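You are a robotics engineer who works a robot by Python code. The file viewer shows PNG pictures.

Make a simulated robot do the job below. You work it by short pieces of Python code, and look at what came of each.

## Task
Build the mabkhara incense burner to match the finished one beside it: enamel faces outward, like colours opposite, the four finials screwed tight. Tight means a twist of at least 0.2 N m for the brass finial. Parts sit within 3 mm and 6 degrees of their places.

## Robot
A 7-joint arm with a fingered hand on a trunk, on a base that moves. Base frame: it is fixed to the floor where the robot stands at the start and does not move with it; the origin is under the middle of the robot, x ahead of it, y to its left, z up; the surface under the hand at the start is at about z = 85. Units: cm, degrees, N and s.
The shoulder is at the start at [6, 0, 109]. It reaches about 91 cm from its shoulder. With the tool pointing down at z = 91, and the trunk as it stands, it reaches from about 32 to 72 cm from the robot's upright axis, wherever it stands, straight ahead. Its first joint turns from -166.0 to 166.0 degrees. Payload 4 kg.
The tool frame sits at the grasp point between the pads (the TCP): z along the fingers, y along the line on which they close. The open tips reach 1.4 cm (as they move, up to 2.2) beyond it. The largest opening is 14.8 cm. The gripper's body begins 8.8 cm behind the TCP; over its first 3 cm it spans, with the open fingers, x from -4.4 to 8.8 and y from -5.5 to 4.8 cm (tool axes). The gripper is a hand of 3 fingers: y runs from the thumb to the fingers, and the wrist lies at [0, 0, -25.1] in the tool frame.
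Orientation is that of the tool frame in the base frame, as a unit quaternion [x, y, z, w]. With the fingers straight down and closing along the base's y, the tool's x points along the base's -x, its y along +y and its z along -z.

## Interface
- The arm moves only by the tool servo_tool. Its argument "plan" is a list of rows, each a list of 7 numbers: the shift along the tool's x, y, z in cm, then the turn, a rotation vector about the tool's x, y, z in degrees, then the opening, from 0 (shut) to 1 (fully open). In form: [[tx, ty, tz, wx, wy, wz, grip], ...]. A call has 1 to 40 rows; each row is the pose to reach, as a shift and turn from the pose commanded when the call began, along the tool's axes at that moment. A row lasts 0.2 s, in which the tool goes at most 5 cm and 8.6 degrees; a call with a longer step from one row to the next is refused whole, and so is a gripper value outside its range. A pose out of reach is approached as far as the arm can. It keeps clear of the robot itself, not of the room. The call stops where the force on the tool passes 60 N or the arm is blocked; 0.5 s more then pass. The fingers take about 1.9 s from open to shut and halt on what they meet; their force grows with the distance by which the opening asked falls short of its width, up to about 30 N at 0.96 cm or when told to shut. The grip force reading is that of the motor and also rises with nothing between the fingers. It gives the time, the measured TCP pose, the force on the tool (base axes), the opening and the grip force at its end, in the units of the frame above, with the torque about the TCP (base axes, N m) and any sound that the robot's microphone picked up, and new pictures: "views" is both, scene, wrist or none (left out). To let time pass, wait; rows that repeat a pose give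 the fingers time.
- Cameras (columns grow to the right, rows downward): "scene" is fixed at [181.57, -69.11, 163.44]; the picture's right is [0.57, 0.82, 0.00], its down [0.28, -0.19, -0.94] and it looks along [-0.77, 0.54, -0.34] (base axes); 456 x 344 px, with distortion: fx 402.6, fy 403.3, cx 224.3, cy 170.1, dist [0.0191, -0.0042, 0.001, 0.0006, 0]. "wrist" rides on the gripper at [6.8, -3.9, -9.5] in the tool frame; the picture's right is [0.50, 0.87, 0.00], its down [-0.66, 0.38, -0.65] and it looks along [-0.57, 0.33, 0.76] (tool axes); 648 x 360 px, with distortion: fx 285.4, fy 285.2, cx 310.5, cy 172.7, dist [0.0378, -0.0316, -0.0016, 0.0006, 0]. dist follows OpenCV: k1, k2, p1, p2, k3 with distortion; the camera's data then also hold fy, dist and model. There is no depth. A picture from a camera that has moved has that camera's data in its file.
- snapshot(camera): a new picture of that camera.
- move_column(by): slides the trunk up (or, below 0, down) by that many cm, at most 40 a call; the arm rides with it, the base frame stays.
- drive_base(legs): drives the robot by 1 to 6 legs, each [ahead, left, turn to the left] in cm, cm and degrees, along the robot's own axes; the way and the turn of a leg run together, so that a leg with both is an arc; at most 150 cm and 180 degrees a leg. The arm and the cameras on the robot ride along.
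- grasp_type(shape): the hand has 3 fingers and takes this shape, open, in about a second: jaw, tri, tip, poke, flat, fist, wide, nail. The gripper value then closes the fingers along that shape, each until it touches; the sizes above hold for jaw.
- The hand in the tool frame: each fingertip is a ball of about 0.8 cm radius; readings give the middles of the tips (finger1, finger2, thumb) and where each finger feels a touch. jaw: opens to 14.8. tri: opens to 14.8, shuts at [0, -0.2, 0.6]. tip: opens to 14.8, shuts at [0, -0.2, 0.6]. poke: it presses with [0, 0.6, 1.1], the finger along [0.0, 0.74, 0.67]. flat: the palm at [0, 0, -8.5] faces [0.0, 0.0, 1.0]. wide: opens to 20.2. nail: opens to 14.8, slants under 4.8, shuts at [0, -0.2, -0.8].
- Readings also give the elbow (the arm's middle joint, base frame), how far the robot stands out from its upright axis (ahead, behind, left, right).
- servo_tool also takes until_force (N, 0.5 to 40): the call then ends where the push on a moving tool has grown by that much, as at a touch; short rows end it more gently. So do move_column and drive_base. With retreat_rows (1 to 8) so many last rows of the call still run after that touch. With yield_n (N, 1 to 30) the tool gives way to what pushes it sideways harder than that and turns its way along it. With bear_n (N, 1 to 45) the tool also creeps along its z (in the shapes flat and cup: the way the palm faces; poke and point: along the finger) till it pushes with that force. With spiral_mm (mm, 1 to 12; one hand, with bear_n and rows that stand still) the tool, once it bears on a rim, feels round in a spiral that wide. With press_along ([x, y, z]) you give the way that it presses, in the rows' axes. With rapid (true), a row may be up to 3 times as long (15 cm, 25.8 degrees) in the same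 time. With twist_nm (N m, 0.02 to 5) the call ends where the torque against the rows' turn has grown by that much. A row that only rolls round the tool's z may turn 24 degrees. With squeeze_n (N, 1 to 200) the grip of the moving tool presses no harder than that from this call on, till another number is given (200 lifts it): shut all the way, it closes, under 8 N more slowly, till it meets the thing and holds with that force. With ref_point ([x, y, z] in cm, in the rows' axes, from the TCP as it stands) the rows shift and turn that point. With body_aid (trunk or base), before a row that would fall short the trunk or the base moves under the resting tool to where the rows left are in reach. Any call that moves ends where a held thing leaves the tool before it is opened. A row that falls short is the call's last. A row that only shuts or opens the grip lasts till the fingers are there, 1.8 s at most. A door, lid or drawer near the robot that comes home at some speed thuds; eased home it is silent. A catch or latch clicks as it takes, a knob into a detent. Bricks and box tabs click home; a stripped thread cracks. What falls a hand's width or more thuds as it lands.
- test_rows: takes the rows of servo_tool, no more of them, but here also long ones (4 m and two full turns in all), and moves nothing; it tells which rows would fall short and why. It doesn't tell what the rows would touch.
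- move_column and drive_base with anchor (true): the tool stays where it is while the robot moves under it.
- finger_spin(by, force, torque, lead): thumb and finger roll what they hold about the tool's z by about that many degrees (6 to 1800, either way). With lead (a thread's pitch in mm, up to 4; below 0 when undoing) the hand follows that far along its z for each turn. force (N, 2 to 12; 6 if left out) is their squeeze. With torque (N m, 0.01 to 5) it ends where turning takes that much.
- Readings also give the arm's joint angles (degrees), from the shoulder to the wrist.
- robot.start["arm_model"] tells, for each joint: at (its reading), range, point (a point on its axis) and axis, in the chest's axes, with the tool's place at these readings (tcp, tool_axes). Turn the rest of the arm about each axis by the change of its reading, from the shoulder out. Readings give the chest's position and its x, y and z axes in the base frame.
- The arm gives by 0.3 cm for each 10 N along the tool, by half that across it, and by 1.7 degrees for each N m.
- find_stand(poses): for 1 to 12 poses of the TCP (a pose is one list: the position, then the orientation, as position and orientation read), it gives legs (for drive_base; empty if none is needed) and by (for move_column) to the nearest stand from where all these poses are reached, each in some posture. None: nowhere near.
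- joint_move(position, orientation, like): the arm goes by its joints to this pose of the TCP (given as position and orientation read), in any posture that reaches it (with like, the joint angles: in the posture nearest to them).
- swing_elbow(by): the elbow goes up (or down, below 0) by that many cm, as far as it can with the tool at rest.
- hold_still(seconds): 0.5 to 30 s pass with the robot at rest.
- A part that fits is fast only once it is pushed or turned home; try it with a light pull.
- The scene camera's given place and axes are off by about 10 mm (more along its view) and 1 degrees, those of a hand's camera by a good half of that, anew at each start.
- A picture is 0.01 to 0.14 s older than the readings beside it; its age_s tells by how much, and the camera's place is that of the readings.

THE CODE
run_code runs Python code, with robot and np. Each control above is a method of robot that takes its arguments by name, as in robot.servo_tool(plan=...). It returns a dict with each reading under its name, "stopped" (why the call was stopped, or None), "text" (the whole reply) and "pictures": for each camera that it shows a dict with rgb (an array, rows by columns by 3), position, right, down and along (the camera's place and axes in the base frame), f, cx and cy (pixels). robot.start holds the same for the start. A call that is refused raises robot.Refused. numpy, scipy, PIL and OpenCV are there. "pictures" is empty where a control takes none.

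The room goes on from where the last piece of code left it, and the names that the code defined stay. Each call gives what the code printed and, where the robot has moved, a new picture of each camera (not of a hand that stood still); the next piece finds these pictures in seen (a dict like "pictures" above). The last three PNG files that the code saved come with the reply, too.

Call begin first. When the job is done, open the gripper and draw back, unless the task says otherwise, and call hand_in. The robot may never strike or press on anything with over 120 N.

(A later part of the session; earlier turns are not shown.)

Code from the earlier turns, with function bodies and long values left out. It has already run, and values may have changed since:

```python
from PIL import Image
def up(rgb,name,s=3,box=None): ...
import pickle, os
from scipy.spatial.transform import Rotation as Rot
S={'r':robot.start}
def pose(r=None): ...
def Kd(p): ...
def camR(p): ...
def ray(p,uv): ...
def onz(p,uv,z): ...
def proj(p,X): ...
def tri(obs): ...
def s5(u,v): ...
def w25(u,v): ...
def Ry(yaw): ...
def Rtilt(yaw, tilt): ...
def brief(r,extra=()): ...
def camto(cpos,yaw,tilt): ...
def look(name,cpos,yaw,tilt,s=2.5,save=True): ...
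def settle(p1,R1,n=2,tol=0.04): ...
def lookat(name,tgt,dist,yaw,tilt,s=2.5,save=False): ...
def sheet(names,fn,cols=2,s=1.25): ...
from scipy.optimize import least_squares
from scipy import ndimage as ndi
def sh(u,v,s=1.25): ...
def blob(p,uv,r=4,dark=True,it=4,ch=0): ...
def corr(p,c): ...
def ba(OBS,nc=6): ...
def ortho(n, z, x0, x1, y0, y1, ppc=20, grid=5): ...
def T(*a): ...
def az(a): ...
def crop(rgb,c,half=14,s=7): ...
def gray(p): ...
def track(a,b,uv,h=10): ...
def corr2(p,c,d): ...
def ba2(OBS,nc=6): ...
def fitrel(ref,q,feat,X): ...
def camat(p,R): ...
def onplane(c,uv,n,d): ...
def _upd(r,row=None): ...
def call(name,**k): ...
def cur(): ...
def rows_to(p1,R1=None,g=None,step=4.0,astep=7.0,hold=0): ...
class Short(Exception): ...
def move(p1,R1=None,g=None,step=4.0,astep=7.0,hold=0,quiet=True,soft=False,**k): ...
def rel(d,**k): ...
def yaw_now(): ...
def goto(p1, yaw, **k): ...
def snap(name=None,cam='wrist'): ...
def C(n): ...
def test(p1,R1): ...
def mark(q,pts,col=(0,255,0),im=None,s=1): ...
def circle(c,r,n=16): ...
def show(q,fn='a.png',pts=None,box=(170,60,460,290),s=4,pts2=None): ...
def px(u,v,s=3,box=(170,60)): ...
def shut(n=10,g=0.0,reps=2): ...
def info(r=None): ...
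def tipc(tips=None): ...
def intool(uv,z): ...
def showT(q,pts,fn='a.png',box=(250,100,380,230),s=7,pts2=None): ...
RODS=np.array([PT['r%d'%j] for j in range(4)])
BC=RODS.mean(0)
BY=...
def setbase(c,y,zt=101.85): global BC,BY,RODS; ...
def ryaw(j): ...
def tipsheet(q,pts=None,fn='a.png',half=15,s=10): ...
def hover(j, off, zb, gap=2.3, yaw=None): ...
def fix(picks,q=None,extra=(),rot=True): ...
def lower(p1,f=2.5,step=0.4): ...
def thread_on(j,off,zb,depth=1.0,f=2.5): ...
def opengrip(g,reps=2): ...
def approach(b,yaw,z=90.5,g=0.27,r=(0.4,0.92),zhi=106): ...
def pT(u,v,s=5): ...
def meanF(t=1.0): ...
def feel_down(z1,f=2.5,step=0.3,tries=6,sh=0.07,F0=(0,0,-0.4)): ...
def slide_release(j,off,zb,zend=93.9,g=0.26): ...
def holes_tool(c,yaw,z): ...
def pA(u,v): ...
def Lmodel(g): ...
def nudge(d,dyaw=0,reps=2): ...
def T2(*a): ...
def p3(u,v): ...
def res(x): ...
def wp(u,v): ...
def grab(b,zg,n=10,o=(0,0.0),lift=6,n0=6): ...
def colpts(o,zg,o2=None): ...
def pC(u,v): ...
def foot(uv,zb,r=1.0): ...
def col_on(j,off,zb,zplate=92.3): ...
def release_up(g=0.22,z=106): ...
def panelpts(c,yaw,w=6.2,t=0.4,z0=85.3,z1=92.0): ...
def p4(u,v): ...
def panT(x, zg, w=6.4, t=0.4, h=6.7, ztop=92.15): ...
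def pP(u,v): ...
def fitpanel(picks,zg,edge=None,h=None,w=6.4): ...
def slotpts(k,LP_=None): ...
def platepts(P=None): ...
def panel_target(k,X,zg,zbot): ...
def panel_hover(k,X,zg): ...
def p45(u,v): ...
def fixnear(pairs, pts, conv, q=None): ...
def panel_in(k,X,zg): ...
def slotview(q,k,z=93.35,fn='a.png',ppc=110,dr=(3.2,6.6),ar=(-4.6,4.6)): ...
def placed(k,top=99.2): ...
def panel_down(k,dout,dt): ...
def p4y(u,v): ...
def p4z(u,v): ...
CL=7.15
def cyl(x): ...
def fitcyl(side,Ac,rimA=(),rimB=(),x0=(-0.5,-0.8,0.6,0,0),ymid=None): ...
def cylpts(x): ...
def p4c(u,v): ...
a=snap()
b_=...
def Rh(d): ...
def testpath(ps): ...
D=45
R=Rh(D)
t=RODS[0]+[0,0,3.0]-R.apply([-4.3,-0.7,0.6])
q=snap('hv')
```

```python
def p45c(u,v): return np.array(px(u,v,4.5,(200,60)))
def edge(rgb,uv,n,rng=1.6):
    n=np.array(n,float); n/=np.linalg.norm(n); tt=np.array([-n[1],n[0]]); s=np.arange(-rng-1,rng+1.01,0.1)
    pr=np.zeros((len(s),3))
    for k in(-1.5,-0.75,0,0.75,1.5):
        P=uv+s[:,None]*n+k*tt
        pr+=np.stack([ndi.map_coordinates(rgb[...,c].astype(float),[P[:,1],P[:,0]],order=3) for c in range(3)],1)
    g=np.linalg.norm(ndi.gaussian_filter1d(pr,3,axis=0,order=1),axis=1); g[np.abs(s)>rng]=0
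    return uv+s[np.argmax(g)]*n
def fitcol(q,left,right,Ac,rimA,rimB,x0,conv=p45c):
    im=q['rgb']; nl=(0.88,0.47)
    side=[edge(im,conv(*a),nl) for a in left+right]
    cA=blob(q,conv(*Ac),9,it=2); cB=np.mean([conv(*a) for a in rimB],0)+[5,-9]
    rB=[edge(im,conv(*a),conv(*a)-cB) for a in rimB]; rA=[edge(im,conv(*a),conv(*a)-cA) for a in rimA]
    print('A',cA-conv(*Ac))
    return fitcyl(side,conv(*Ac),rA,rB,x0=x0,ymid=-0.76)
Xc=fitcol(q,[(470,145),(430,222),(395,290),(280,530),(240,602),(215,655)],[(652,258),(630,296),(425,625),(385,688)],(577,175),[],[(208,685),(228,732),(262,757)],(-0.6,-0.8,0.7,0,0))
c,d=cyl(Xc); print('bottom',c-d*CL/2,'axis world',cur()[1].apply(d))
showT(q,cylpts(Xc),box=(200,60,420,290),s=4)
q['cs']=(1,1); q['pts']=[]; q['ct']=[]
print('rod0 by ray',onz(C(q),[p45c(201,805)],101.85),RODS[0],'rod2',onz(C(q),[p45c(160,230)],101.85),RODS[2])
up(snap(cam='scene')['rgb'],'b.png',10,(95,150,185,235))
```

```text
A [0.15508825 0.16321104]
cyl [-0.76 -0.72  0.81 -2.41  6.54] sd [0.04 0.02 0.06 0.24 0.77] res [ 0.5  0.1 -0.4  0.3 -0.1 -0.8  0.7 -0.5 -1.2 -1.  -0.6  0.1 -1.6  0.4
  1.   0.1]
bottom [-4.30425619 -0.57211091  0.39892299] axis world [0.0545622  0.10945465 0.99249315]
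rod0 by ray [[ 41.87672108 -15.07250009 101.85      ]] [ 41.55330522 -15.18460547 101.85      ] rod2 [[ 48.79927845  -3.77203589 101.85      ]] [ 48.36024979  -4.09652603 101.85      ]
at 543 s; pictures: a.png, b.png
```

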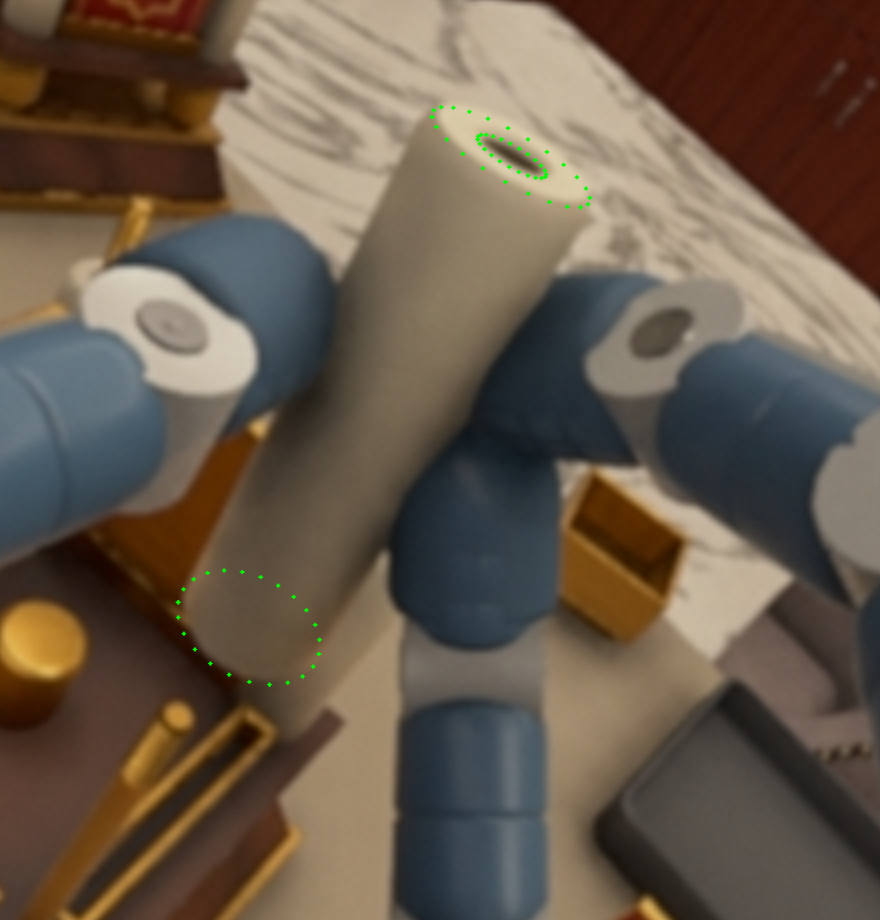

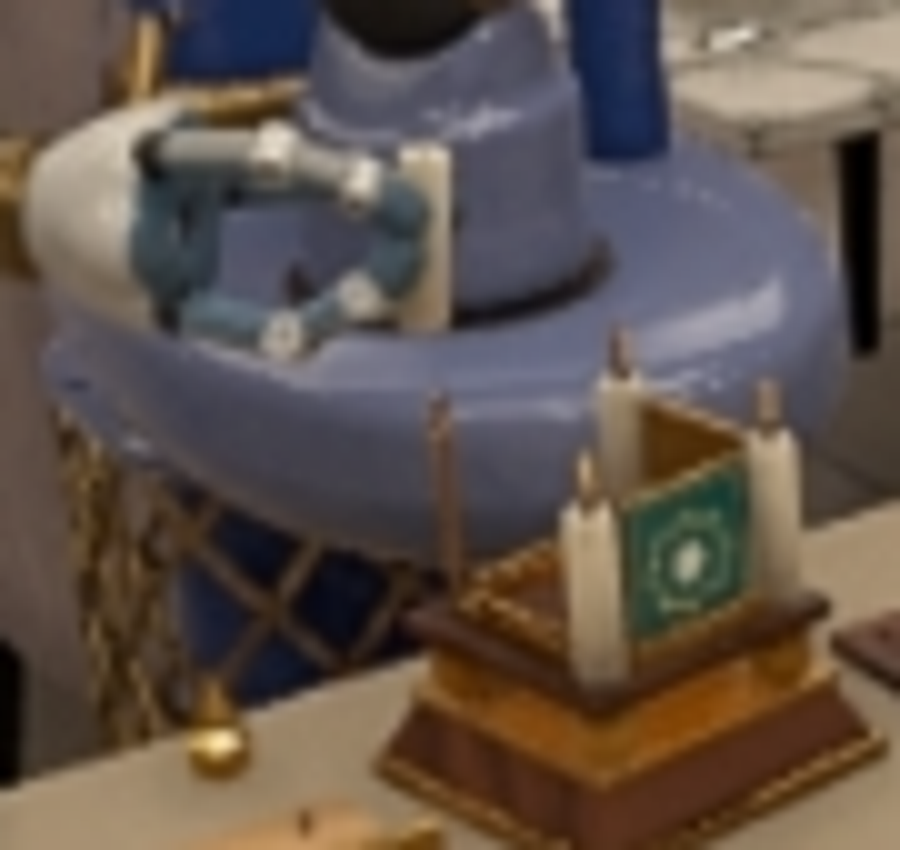

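```python
Xc2=Xc.copy(); Xc2[4]=5.3; c,d=cyl(Xc2); bot=np.array([-4.31,-0.58,0.43])
dw=cur()[1].apply(d); rv=np.cross(dw,[0,0,1]); Rv=Rot.from_rotvec(rv/np.linalg.norm(rv)*np.arcsin(np.linalg.norm(rv)))*cur()[1]
rod=RODS[0]+[0.15,0.0,0]
move(rod+[0,0,3.2]-Rv.apply(bot),Rv,step=1,astep=2); move(rod+[0,0,2.6]-Rv.apply(bot),Rv,hold=1); snap()
move(rod+[0,0,2.0]-Rv.apply(bot),None,step=0.5,hold=3); info(); print(cur()[1].apply(d))
q=snap('hv'); show(q,pts=RODS,box=(200,60,420,290),s=4.5)
def sceneavg(n=6): return np.mean([snap(cam='scene')['rgb'].astype(float) for i in range(n)],0)
SA=sceneavg(); up(SA.astype(np.uint8),'b.png',16,(122,162,160,216))
```

```text
p [ 41.67 -16.27 108.04] F [0.08, -0.26, -0.24] T [-0.02, 0.01, -0.01] w 2.22 gf 6.8 tips [[0.78, 0.61, 0.52], [-0.61, 0.62, 0.01], [0.03, -2.28, 0.67]] stop None {'touch': [[0.61, 0.17, 0.53], [-0.37, 0.17, 0.24], [0.02, -1.76, 0.55]]}
[-0.002351    0.00251196  0.99999408]
at 545 s; pictures: scene, wrist, a.png, b.png
```

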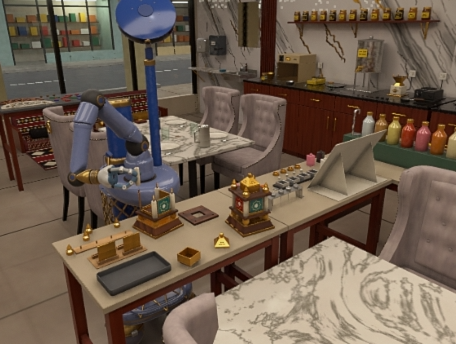

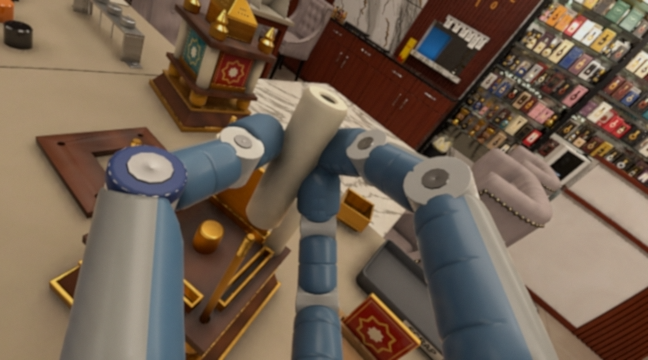

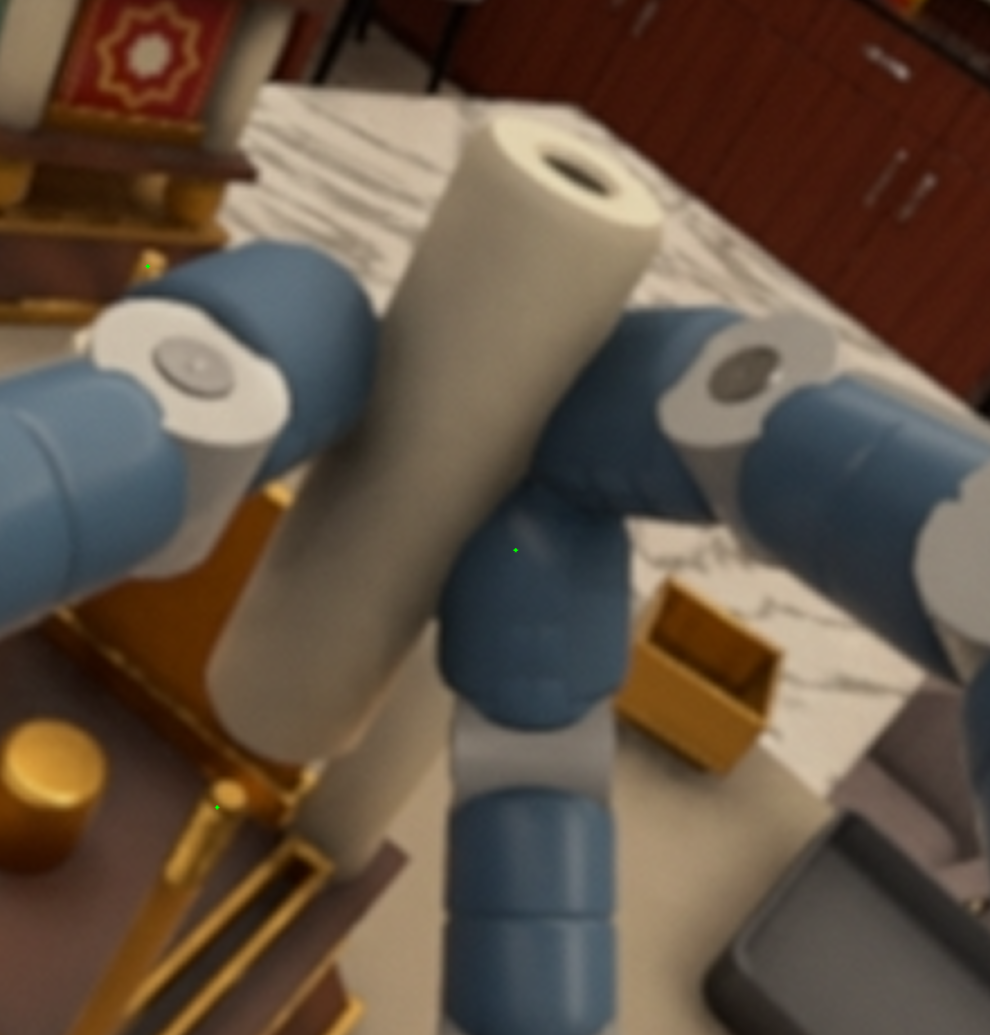

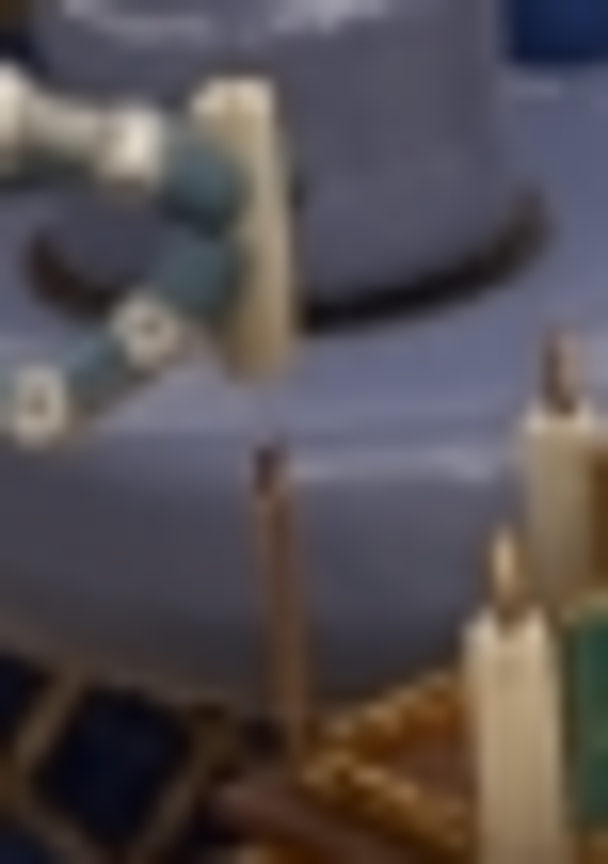

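```python
p,R=cur(); pb=p+R.apply(bot); rt=onz(C(q),[p45c(230,797)],101.85)[0]; print('bottom',pb,'rod by ray',rt)
e=(rt-pb)[:2]; sr=np.array([0.57,0.82]); vd=ray(C(q),[p45c(230,797)])[0][:2]; vd/=np.linalg.norm(vd); nperp=np.array([-vd[1],vd[0]])
# wrist fixes the part across its view, scene fixes the part along its right axis
corr_=np.linalg.solve(np.array([nperp,sr]),[e@nperp,0.5*0.04+0.5*(e@sr)]); print(e,vd,corr_)
nudge([corr_[0],corr_[1],-0.5]); nudge([0,0,-0.8]); F0=meanF(1.5); print(F0)
z0=cur()[0][2]; print('gap',(cur()[0]+R.apply(bot))[2]-101.85)
ok=feel_down(z0-2.2,2.0,0.15,tries=5,F0=F0); print(ok,'bottom z',(cur()[0]+R.apply(bot))[2])
q=snap('hv'); show(q,box=(200,60,420,290),s=3)
SA=sceneavg(3); up(SA.astype(np.uint8),'b.png',12,(122,162,160,216))
```

```text
bottom [ 41.67716505 -15.15605822 103.78220689] rod by ray [ 41.8093905  -15.13922197 101.85      ]
[0.13222545 0.01683625] [0.87958491 0.47574193] [0.10796618 0.00371511]
[ 0.14 -0.01 -0.29]
gap 0.6465980206927355
p [ 41.79 -16.32 104.53] F [0.1, -0.5, -0.2] T [0.01, -0.03, 0.05] w 2.22 gf 6.7 tips [[0.78, 0.61, 0.52], [-0.61, 0.62, 0.01], [0.03, -2.28, 0.67]] stop None {'touch': [[0.55, 0.17, 0.54], [-0.36, 0.22, 0.36], [-0.03, -1.7, 0.44]]}
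True bottom z 100.3029284651549
at 551 s; pictures: scene, wrist, a.png, b.png
```

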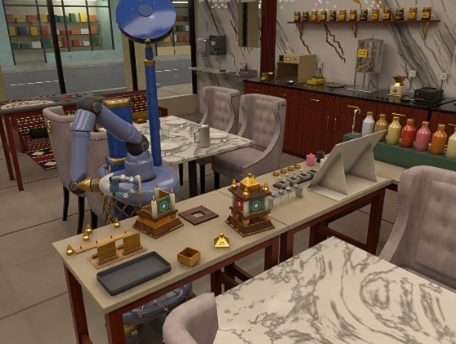

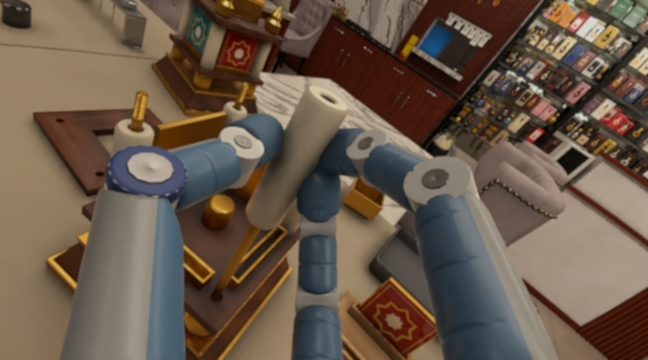

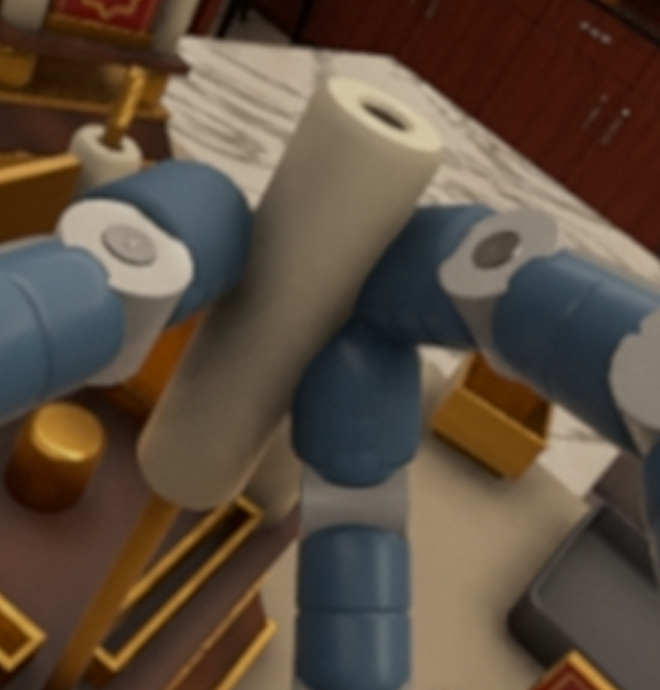

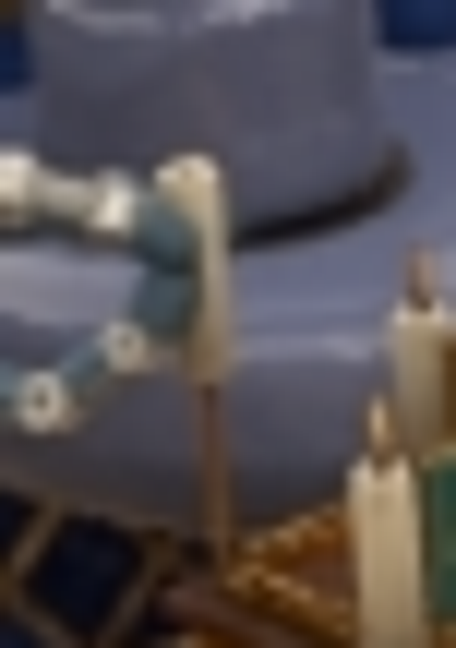

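```python
zb=-(R.apply(bot))[2]
ok=feel_down(94.0+zb,2.5,0.4,tries=8,F0=F0); print(ok,cur()[0][2]-zb,S['r']['joint angles'],S['r']['elbow'])
q=snap('hv'); show(q,box=(170,60,420,290),s=3)
up(snap(cam='scene')['rgb'],'b.png',8,(60,160,190,260))
```

```text
stop z [ 41.69 -16.21 101.17] F [ 1.58 -0.47 -0.56]
p [ 41.79 -16.22  98.22] F [1.1, 0.5, 0.7] T [0.02, -0.01, 0.03] w 2.23 gf 6.9 tips [[0.78, 0.61, 0.52], [-0.5, 0.72, 0.15], [-0.03, -2.4, 0.56]] stop None {'touch': [[0.72, 0.23, 0.5], [-0.36, 0.19, 0.32], [0.01, -1.74, 0.51]]}
True 93.99285112418822 [67.6, 52.3, 6.4, 117.4, 72.1, 93.8, -76.2] [17.47, -26.64, 127.01]
at 557 s; pictures: scene, wrist, a.png, b.png
```

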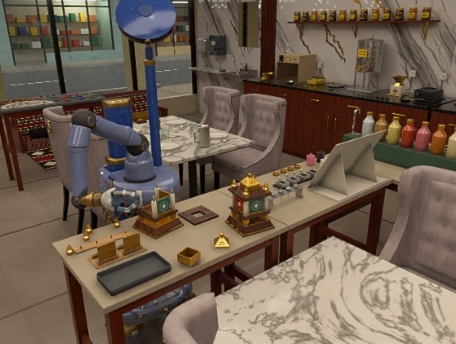

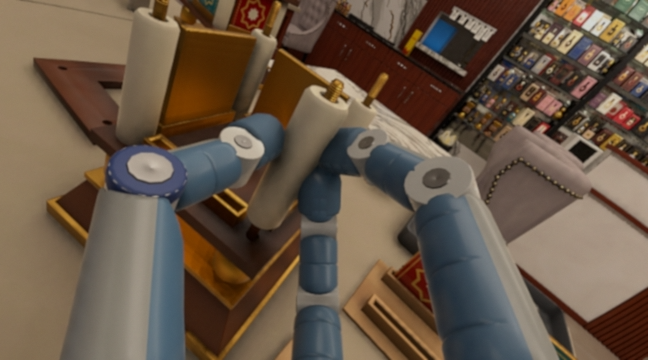

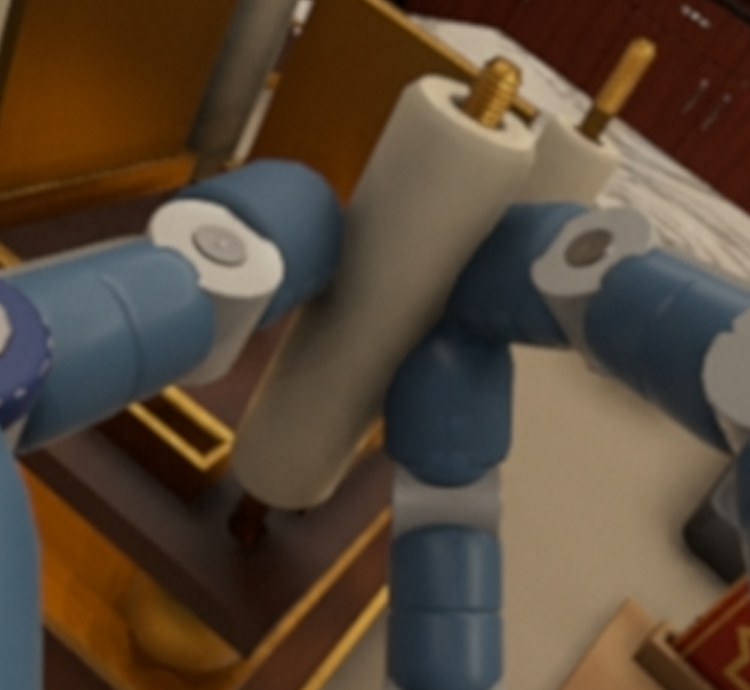

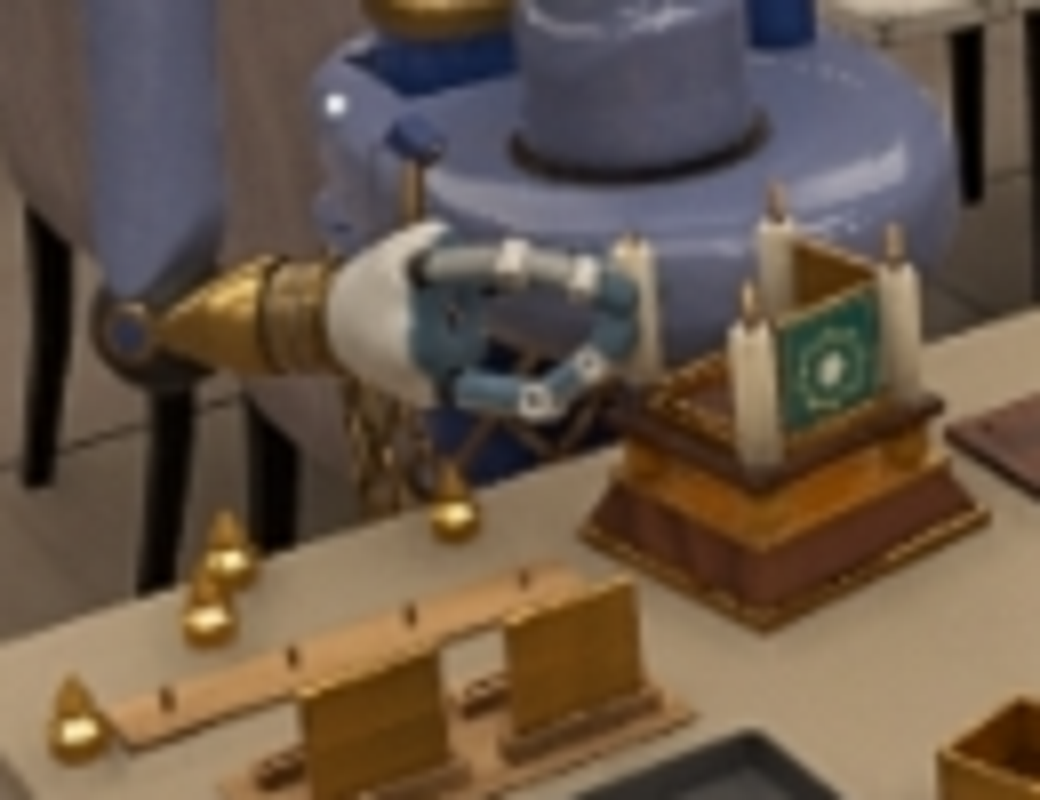

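```python
ok=feel_down(92.0+zb,2.5,0.2,tries=4,F0=F0); print(ok,cur()[0][2]-zb)
opengrip(0.33,4); info(); a=snap('c4')
r=move(cur()[0]-az(D)*4+[0,0,1.5],None,step=0.8,until_force=4); info()
q=snap('c4b'); show(q,box=(150,20,450,300),s=3)
rel([0,0,8],step=2); move([40,-21,113],Rh(D),step=2)
move([42,-21,113],Ry(D-180),step=2,astep=6); print(S['r']['joint angles'],S['r']['elbow'])
```

```text
stop z [ 41.81 -16.3   96.57] F [-0.25  0.27  1.96]
False 92.34381987384737
p [ 41.81 -16.31  96.56] F [-0.07, -0.02, 0.42] T [0.0, 0.03, 0.01] w 4.92 gf 0.0 tips [[2.63, 1.56, 0.58], [-2.76, 1.67, 0.63], [-0.01, -3.34, 0.57]] stop None {}
p [ 38.97 -19.15  98.04] F [0.7, -0.5, 0.0] T [-0.02, -0.01, 0.0] w 4.92 gf 0.1 tips [[2.63, 1.56, 0.58], [-2.76, 1.67, 0.63], [-0.01, -3.34, 0.57]] stop None {}
[36.0, 9.9, 7.1, 92.8, -1.8, 77.6, 16.4] [13.65, -5.18, 141.7]
at 571 s; pictures: scene, wrist, a.png
```

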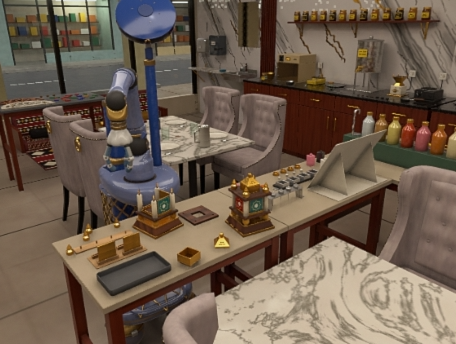

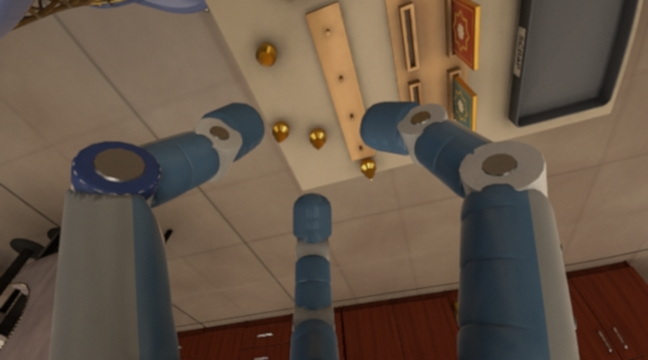

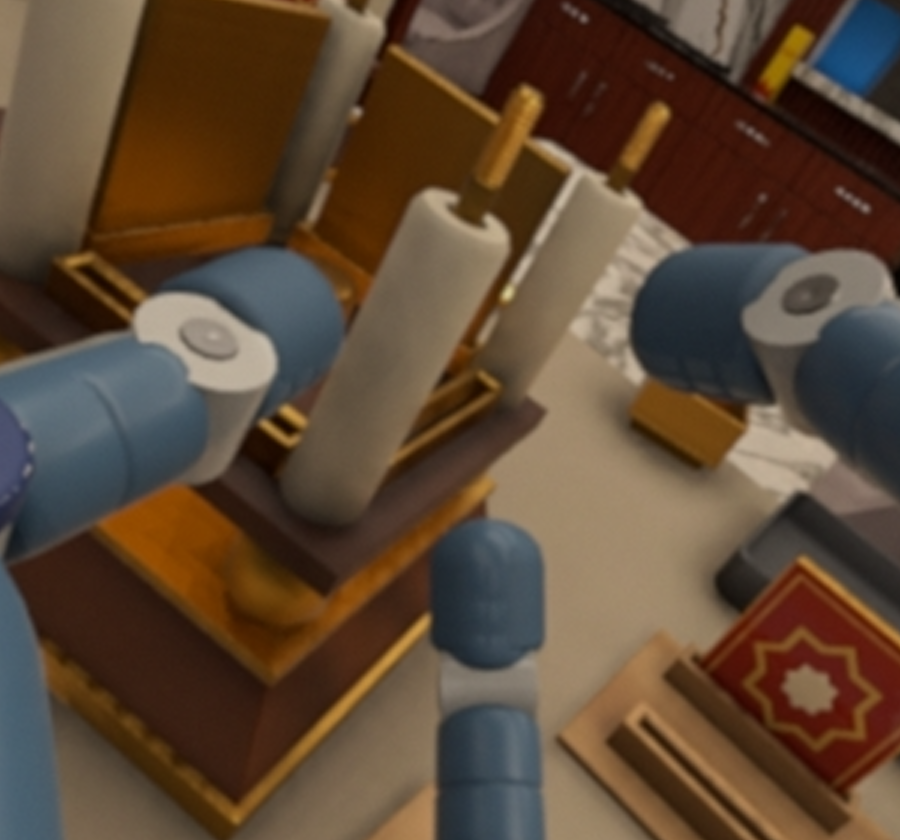

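```python
def survey(yaws,z=106.5,g=0.7):
    rows=[];qs=[]
    for i,yaw in enumerate(yaws):
        p=np.r_[BC[:2],z]-az(yaw+30)*3.0
        goto(p+[0,0,0.6],yaw,g=g); snap(); move(p+[0,0,0.3],None,hold=1); snap(); move(p,None,hold=2)
        q=snap('sv%d'%i); tipsheet(q,fn='tmp.png',half=14,s=9); rows.append(np.array(Image.open('tmp.png'))); qs.append(q)
    os.remove('tmp.png'); Image.fromarray(np.vstack(rows)).save('a.png'); return qs
SV=survey([-196.5,-106.5,-16.5])
show(SV[2],'b.png',pts=np.r_[platepts(),placed(0)[:4],placed(1)[:4]],box=(180,0,440,240),s=4)
```

```text
at 583 s; pictures: scene, wrist, a.png, b.png
```

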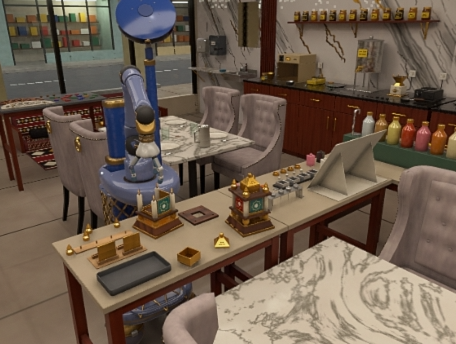

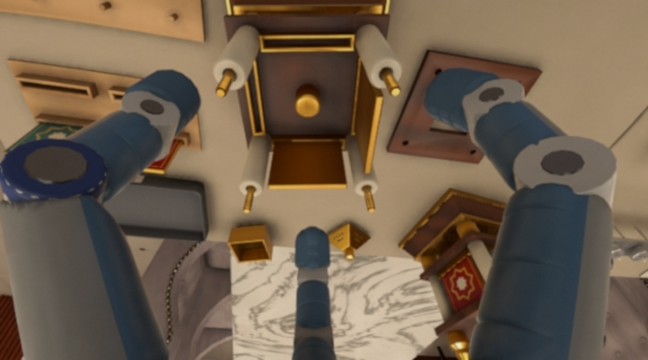

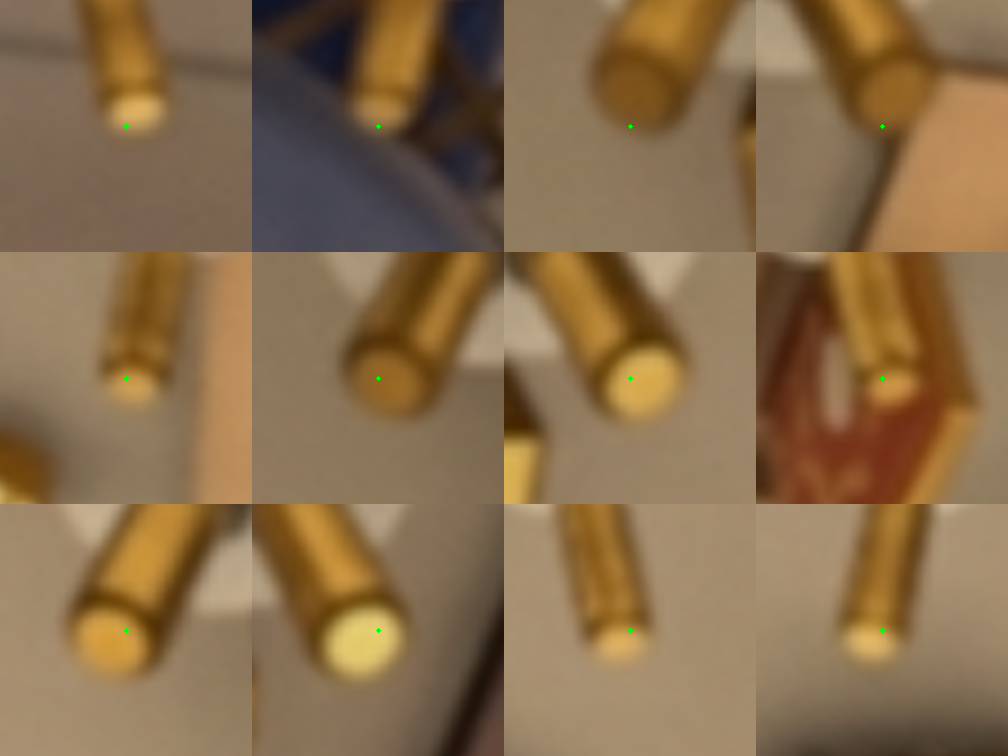

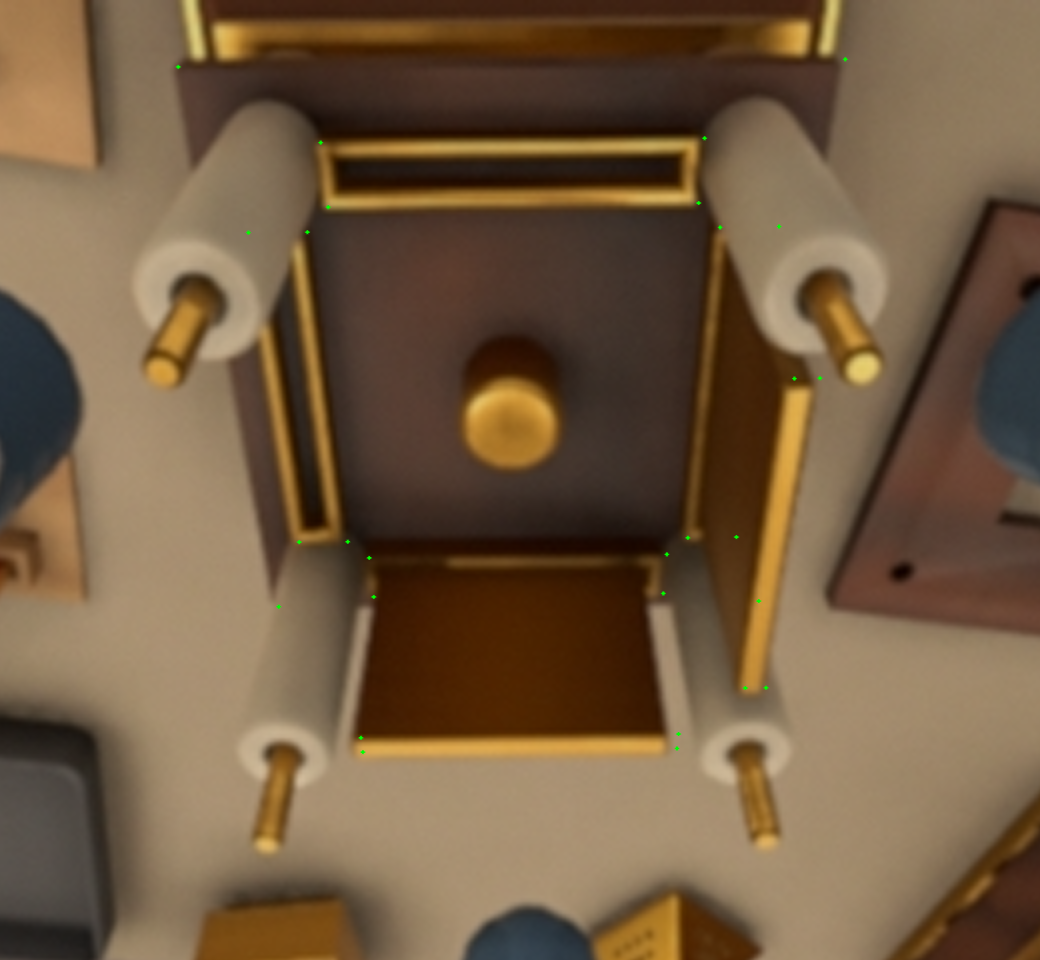

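```python
def fitbase(qs,picks):
    def res(x):
        P=np.array([[x[0],x[1],x[3]]+az(a+x[2])*4.6*2**.5 for a in [225,135,45,-45]]); r=[]
        for i,q in enumerate(qs):
            half,s=q['cs']; n=2*half*s; d=x[4+3*i:7+3*i]
            for j,a in enumerate(picks[i]):
                if a is None: continue
                uv=q['ct'][j]+(np.array(a,float)-[n*j+n/2,n*i+n/2])/s
                r+=list((proj(camat(q['tcp'][0]+d,q['tcp'][1]),P[j])[0]-uv)/0.3)
            r+=list(d/0.06)
        return np.array(r)
    s=least_squares(res,np.r_[BC[:2],BY,BC[2],np.zeros(3*len(qs))]); print(s.x.round(2),'rms',s.fun.std().round(2)); return s.x
x=fitbase(SV,[[(136,112),(381,111),(636,91),(891,94)],[(133,386),(388,383),(642,382),(890,387)],[(111,642),(363,642),(622,643),(871,642)]])
setbase(x[:2],x[2],x[3]); LP=np.array([x[0]+0.02,x[1],92.3,0,0,x[2]+0.1]); print(BC,BY)
pr=np.array([57.73,-26.0,92.1]); RY=4.2
goto([pr[0],pr[1],106],RY-90,g=0.4); move([pr[0]-1,pr[1],98],Ry(RY-90),hold=2)
q=snap('p0'); show(q,pts=panelpts(pr,RY,w=6.4,z1=92.1),box=(170,20,460,250),s=4)
```

```text
[ 4.5060e+01 -9.6600e+00  1.3460e+01  1.0188e+02 -8.0000e-02 -2.0000e-02
  6.0000e-02  4.0000e-02 -3.0000e-02 -3.0000e-02  4.0000e-02  5.0000e-02
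 -4.0000e-02] rms 0.75
[ 45.06101773  -9.66362611 101.88488587] 13.45515435999238
at 587 s; pictures: scene, wrist, a.png
```

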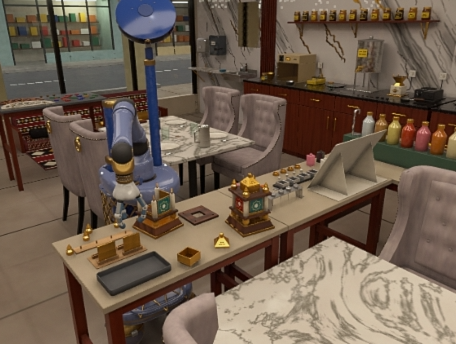

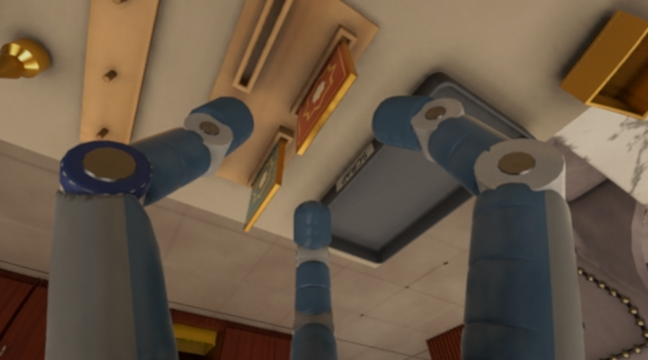

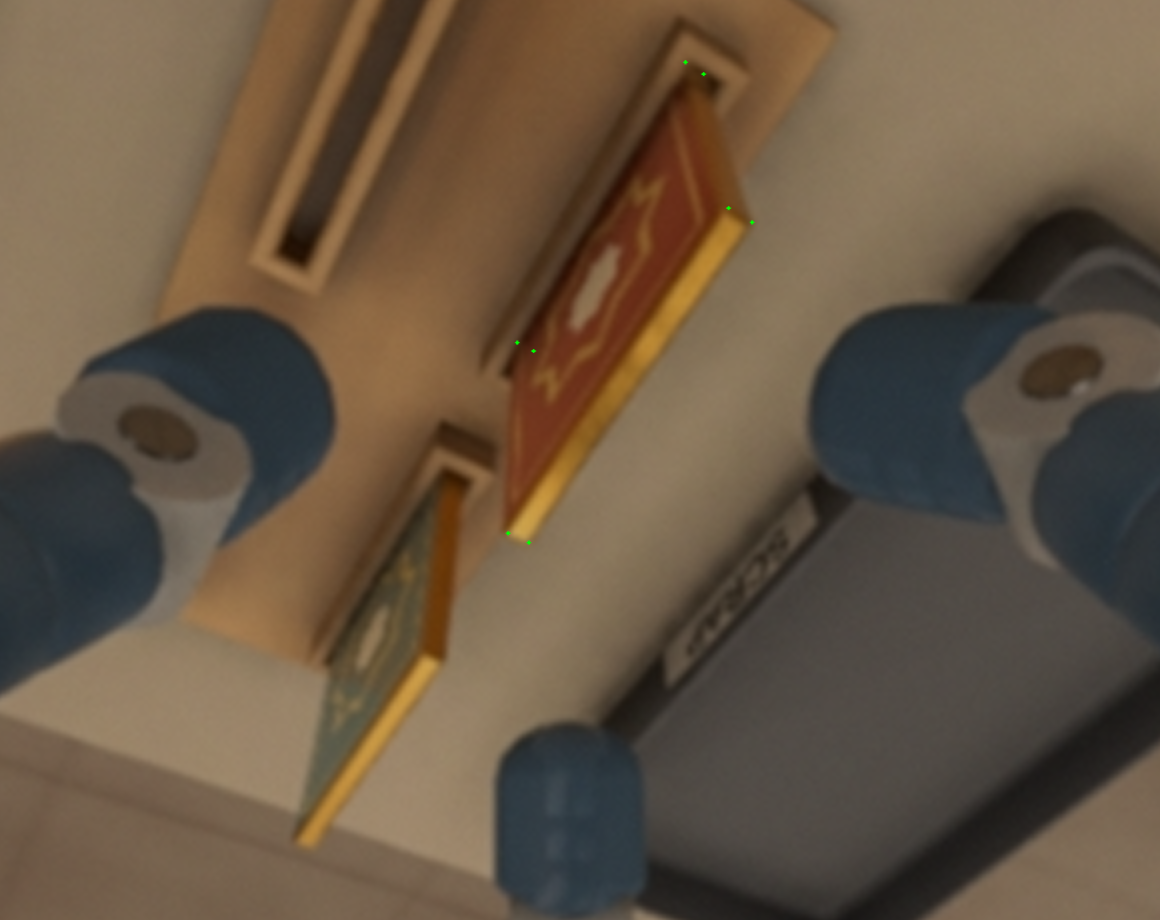

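```python
print('green top',onz(C('p0'),[p4(432,660),p4(305,843)],92.1).round(2),'green at rim',onz(C('p0'),[p4(453,480)],86.2).round(2))
print('red top',onz(C('p0'),[p4(737,216),p4(516,539)],92.1).round(2))
pr=onz(C('p0'),[p4(737,216),p4(516,539)],92.1).mean(0)
move([pr[0]+0.3,pr[1],95],Ry(RY-90),g=0.27,hold=1); snap()
zg=grab(pr,91.65,n=12,o=(0,-0.3),lift=5)
rel([0,0,8],hold=2); q=snap('h2')
showT(q,panT([0,-0.3,0,0,0,0],zg,h=6.85),'a.png',box=(240,30,400,240),s=5)
```

```text
green top [[ 58.18 -32.49  92.1 ]
 [ 58.63 -38.75  92.1 ]] green at rim [[ 58.18 -32.47  86.2 ]]
red top [[ 57.47 -22.84  92.1 ]
 [ 57.95 -29.24  92.1 ]]
p [ 57.96 -26.09  91.56] F [0.09, -0.08, -0.07] T [0.0, 0.04, 0.0] w 0.42 gf 12.4 tips [[0.49, 0.49, 0.52], [-0.66, 0.49, 0.57], [-0.05, -1.07, 0.59]] stop None {'touch': [[0.21, 0.24, 0.46], None, [0.08, -0.61, 0.54]]}
p [ 58.   -26.14  96.53] F [-0.22, 0.19, -0.27] T [0.0, 0.0, -0.03] w 0.35 gf 11.5 tips [[0.49, 0.49, 0.52], [-0.66, 0.49, 0.57], [-0.05, -1.07, 0.59]] stop None {'touch': [[0.23, 0.19, 0.44], None, [0.02, -0.6, 0.59]]}
at 596 s; pictures: scene, wrist, a.png
```

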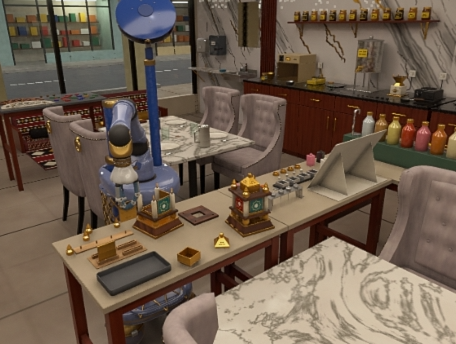

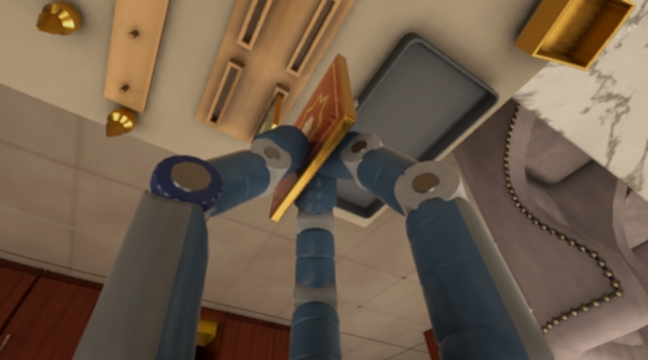

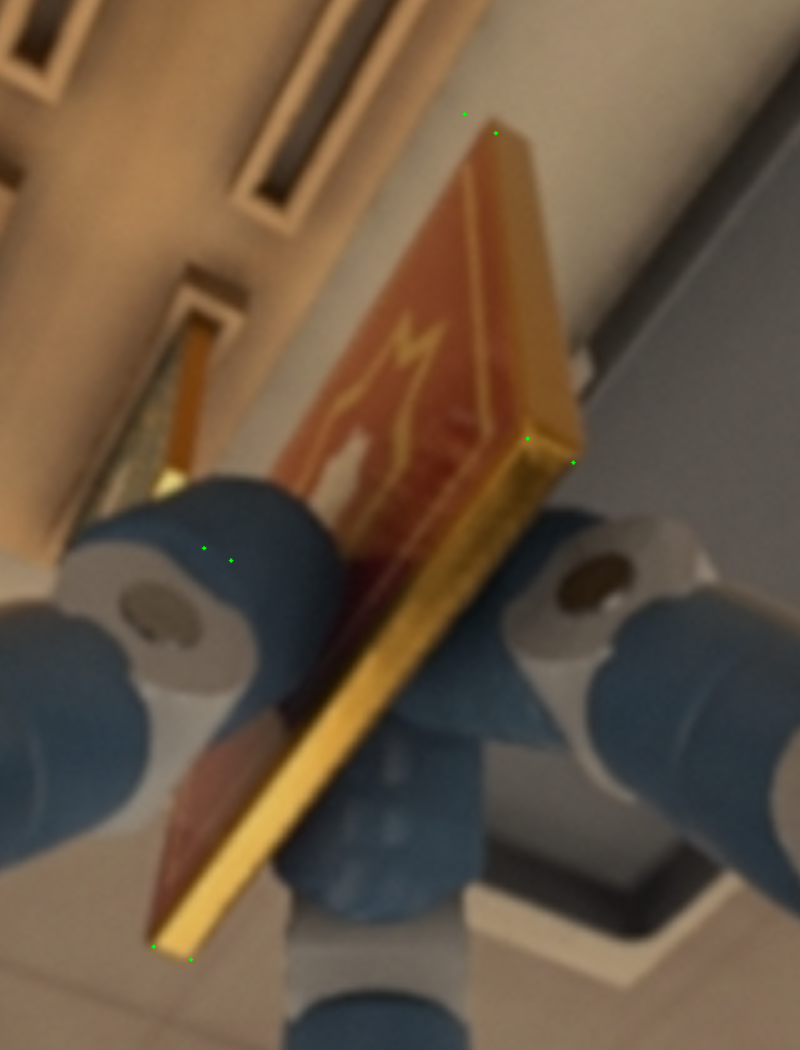

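```python
X=fitpanel({0:(531,427),1:(583,452),2:(147,944),3:(188,960),4:(493,119),5:(526,137)},zg,edge=(274,478),h=6.85)
def panel_target(k,X,zg,zbot):
    P=panT(X,zg,w=X[7],h=X[6]); bm=P[4:].mean(0)
    yaw=LP[5]+90*k+90; R=Ry(yaw)*Rot.from_rotvec(X[3:6],degrees=True).inv()
    c=LP[:3]+az(LP[5]+90*k)*4.59; c[2]=zbot
    return c-R.apply(bm),(yaw,R),bm
def panel_hover(k,X,zg):
    t,(yaw,R),bm=panel_target(k,X,zg,103.0)
    c=cur()[0]; move([c[0],c[1],t[2]+1],None)
    goto(t+[0,0,1],yaw); move(t,R,hold=1); snap('ph0'); move(t-[0,0,0.5],R,hold=1); snap()
    t,(yaw,R),bm=panel_target(k,X,zg,94.3)
    r=move(t,None,step=0.5,until_force=3); info(); print((cur()[1]*R.inv()).as_rotvec(degrees=True).round(2),S['r']['joint angles'])
    q=snap('hv'); print((cur()[0]-t).round(2))
    show(q,pts=np.r_[platepts(),RODS],box=(240,10,420,200),s=4.5); slotview(q,k,fn='b.png')
panel_hover(3,X,zg)
```

```text
panel [ 0.14 -0.38 -0.13 -2.89 -0.    0.21  6.85  6.41] res [ 0.4 -0.2 -0.6  0.1  0.5  0.1 -0.2 -0.1  0.3 -0.1 -0.1  0.3 -0.4 -0.5
 -0.   0.   0.1]
p [ 46.18 -13.74 100.29] F [0.2, -0.1, -1.1] T [0.02, -0.03, 0.01] w 0.35 gf 11.6 tips [[0.49, 0.49, 0.52], [-0.66, 0.49, 0.57], [-0.05, -1.07, 0.59]] stop None {'touch': [None, None, [-0.06, -0.64, 0.64]]}
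[-0.11 -0.01  0.14] [39.5, 18.0, 26.5, 107.9, -12.9, 55.1, -110.8]
[-0.04  0.06 -0.16]
at 605 s; pictures: scene, wrist, a.png, b.png
```

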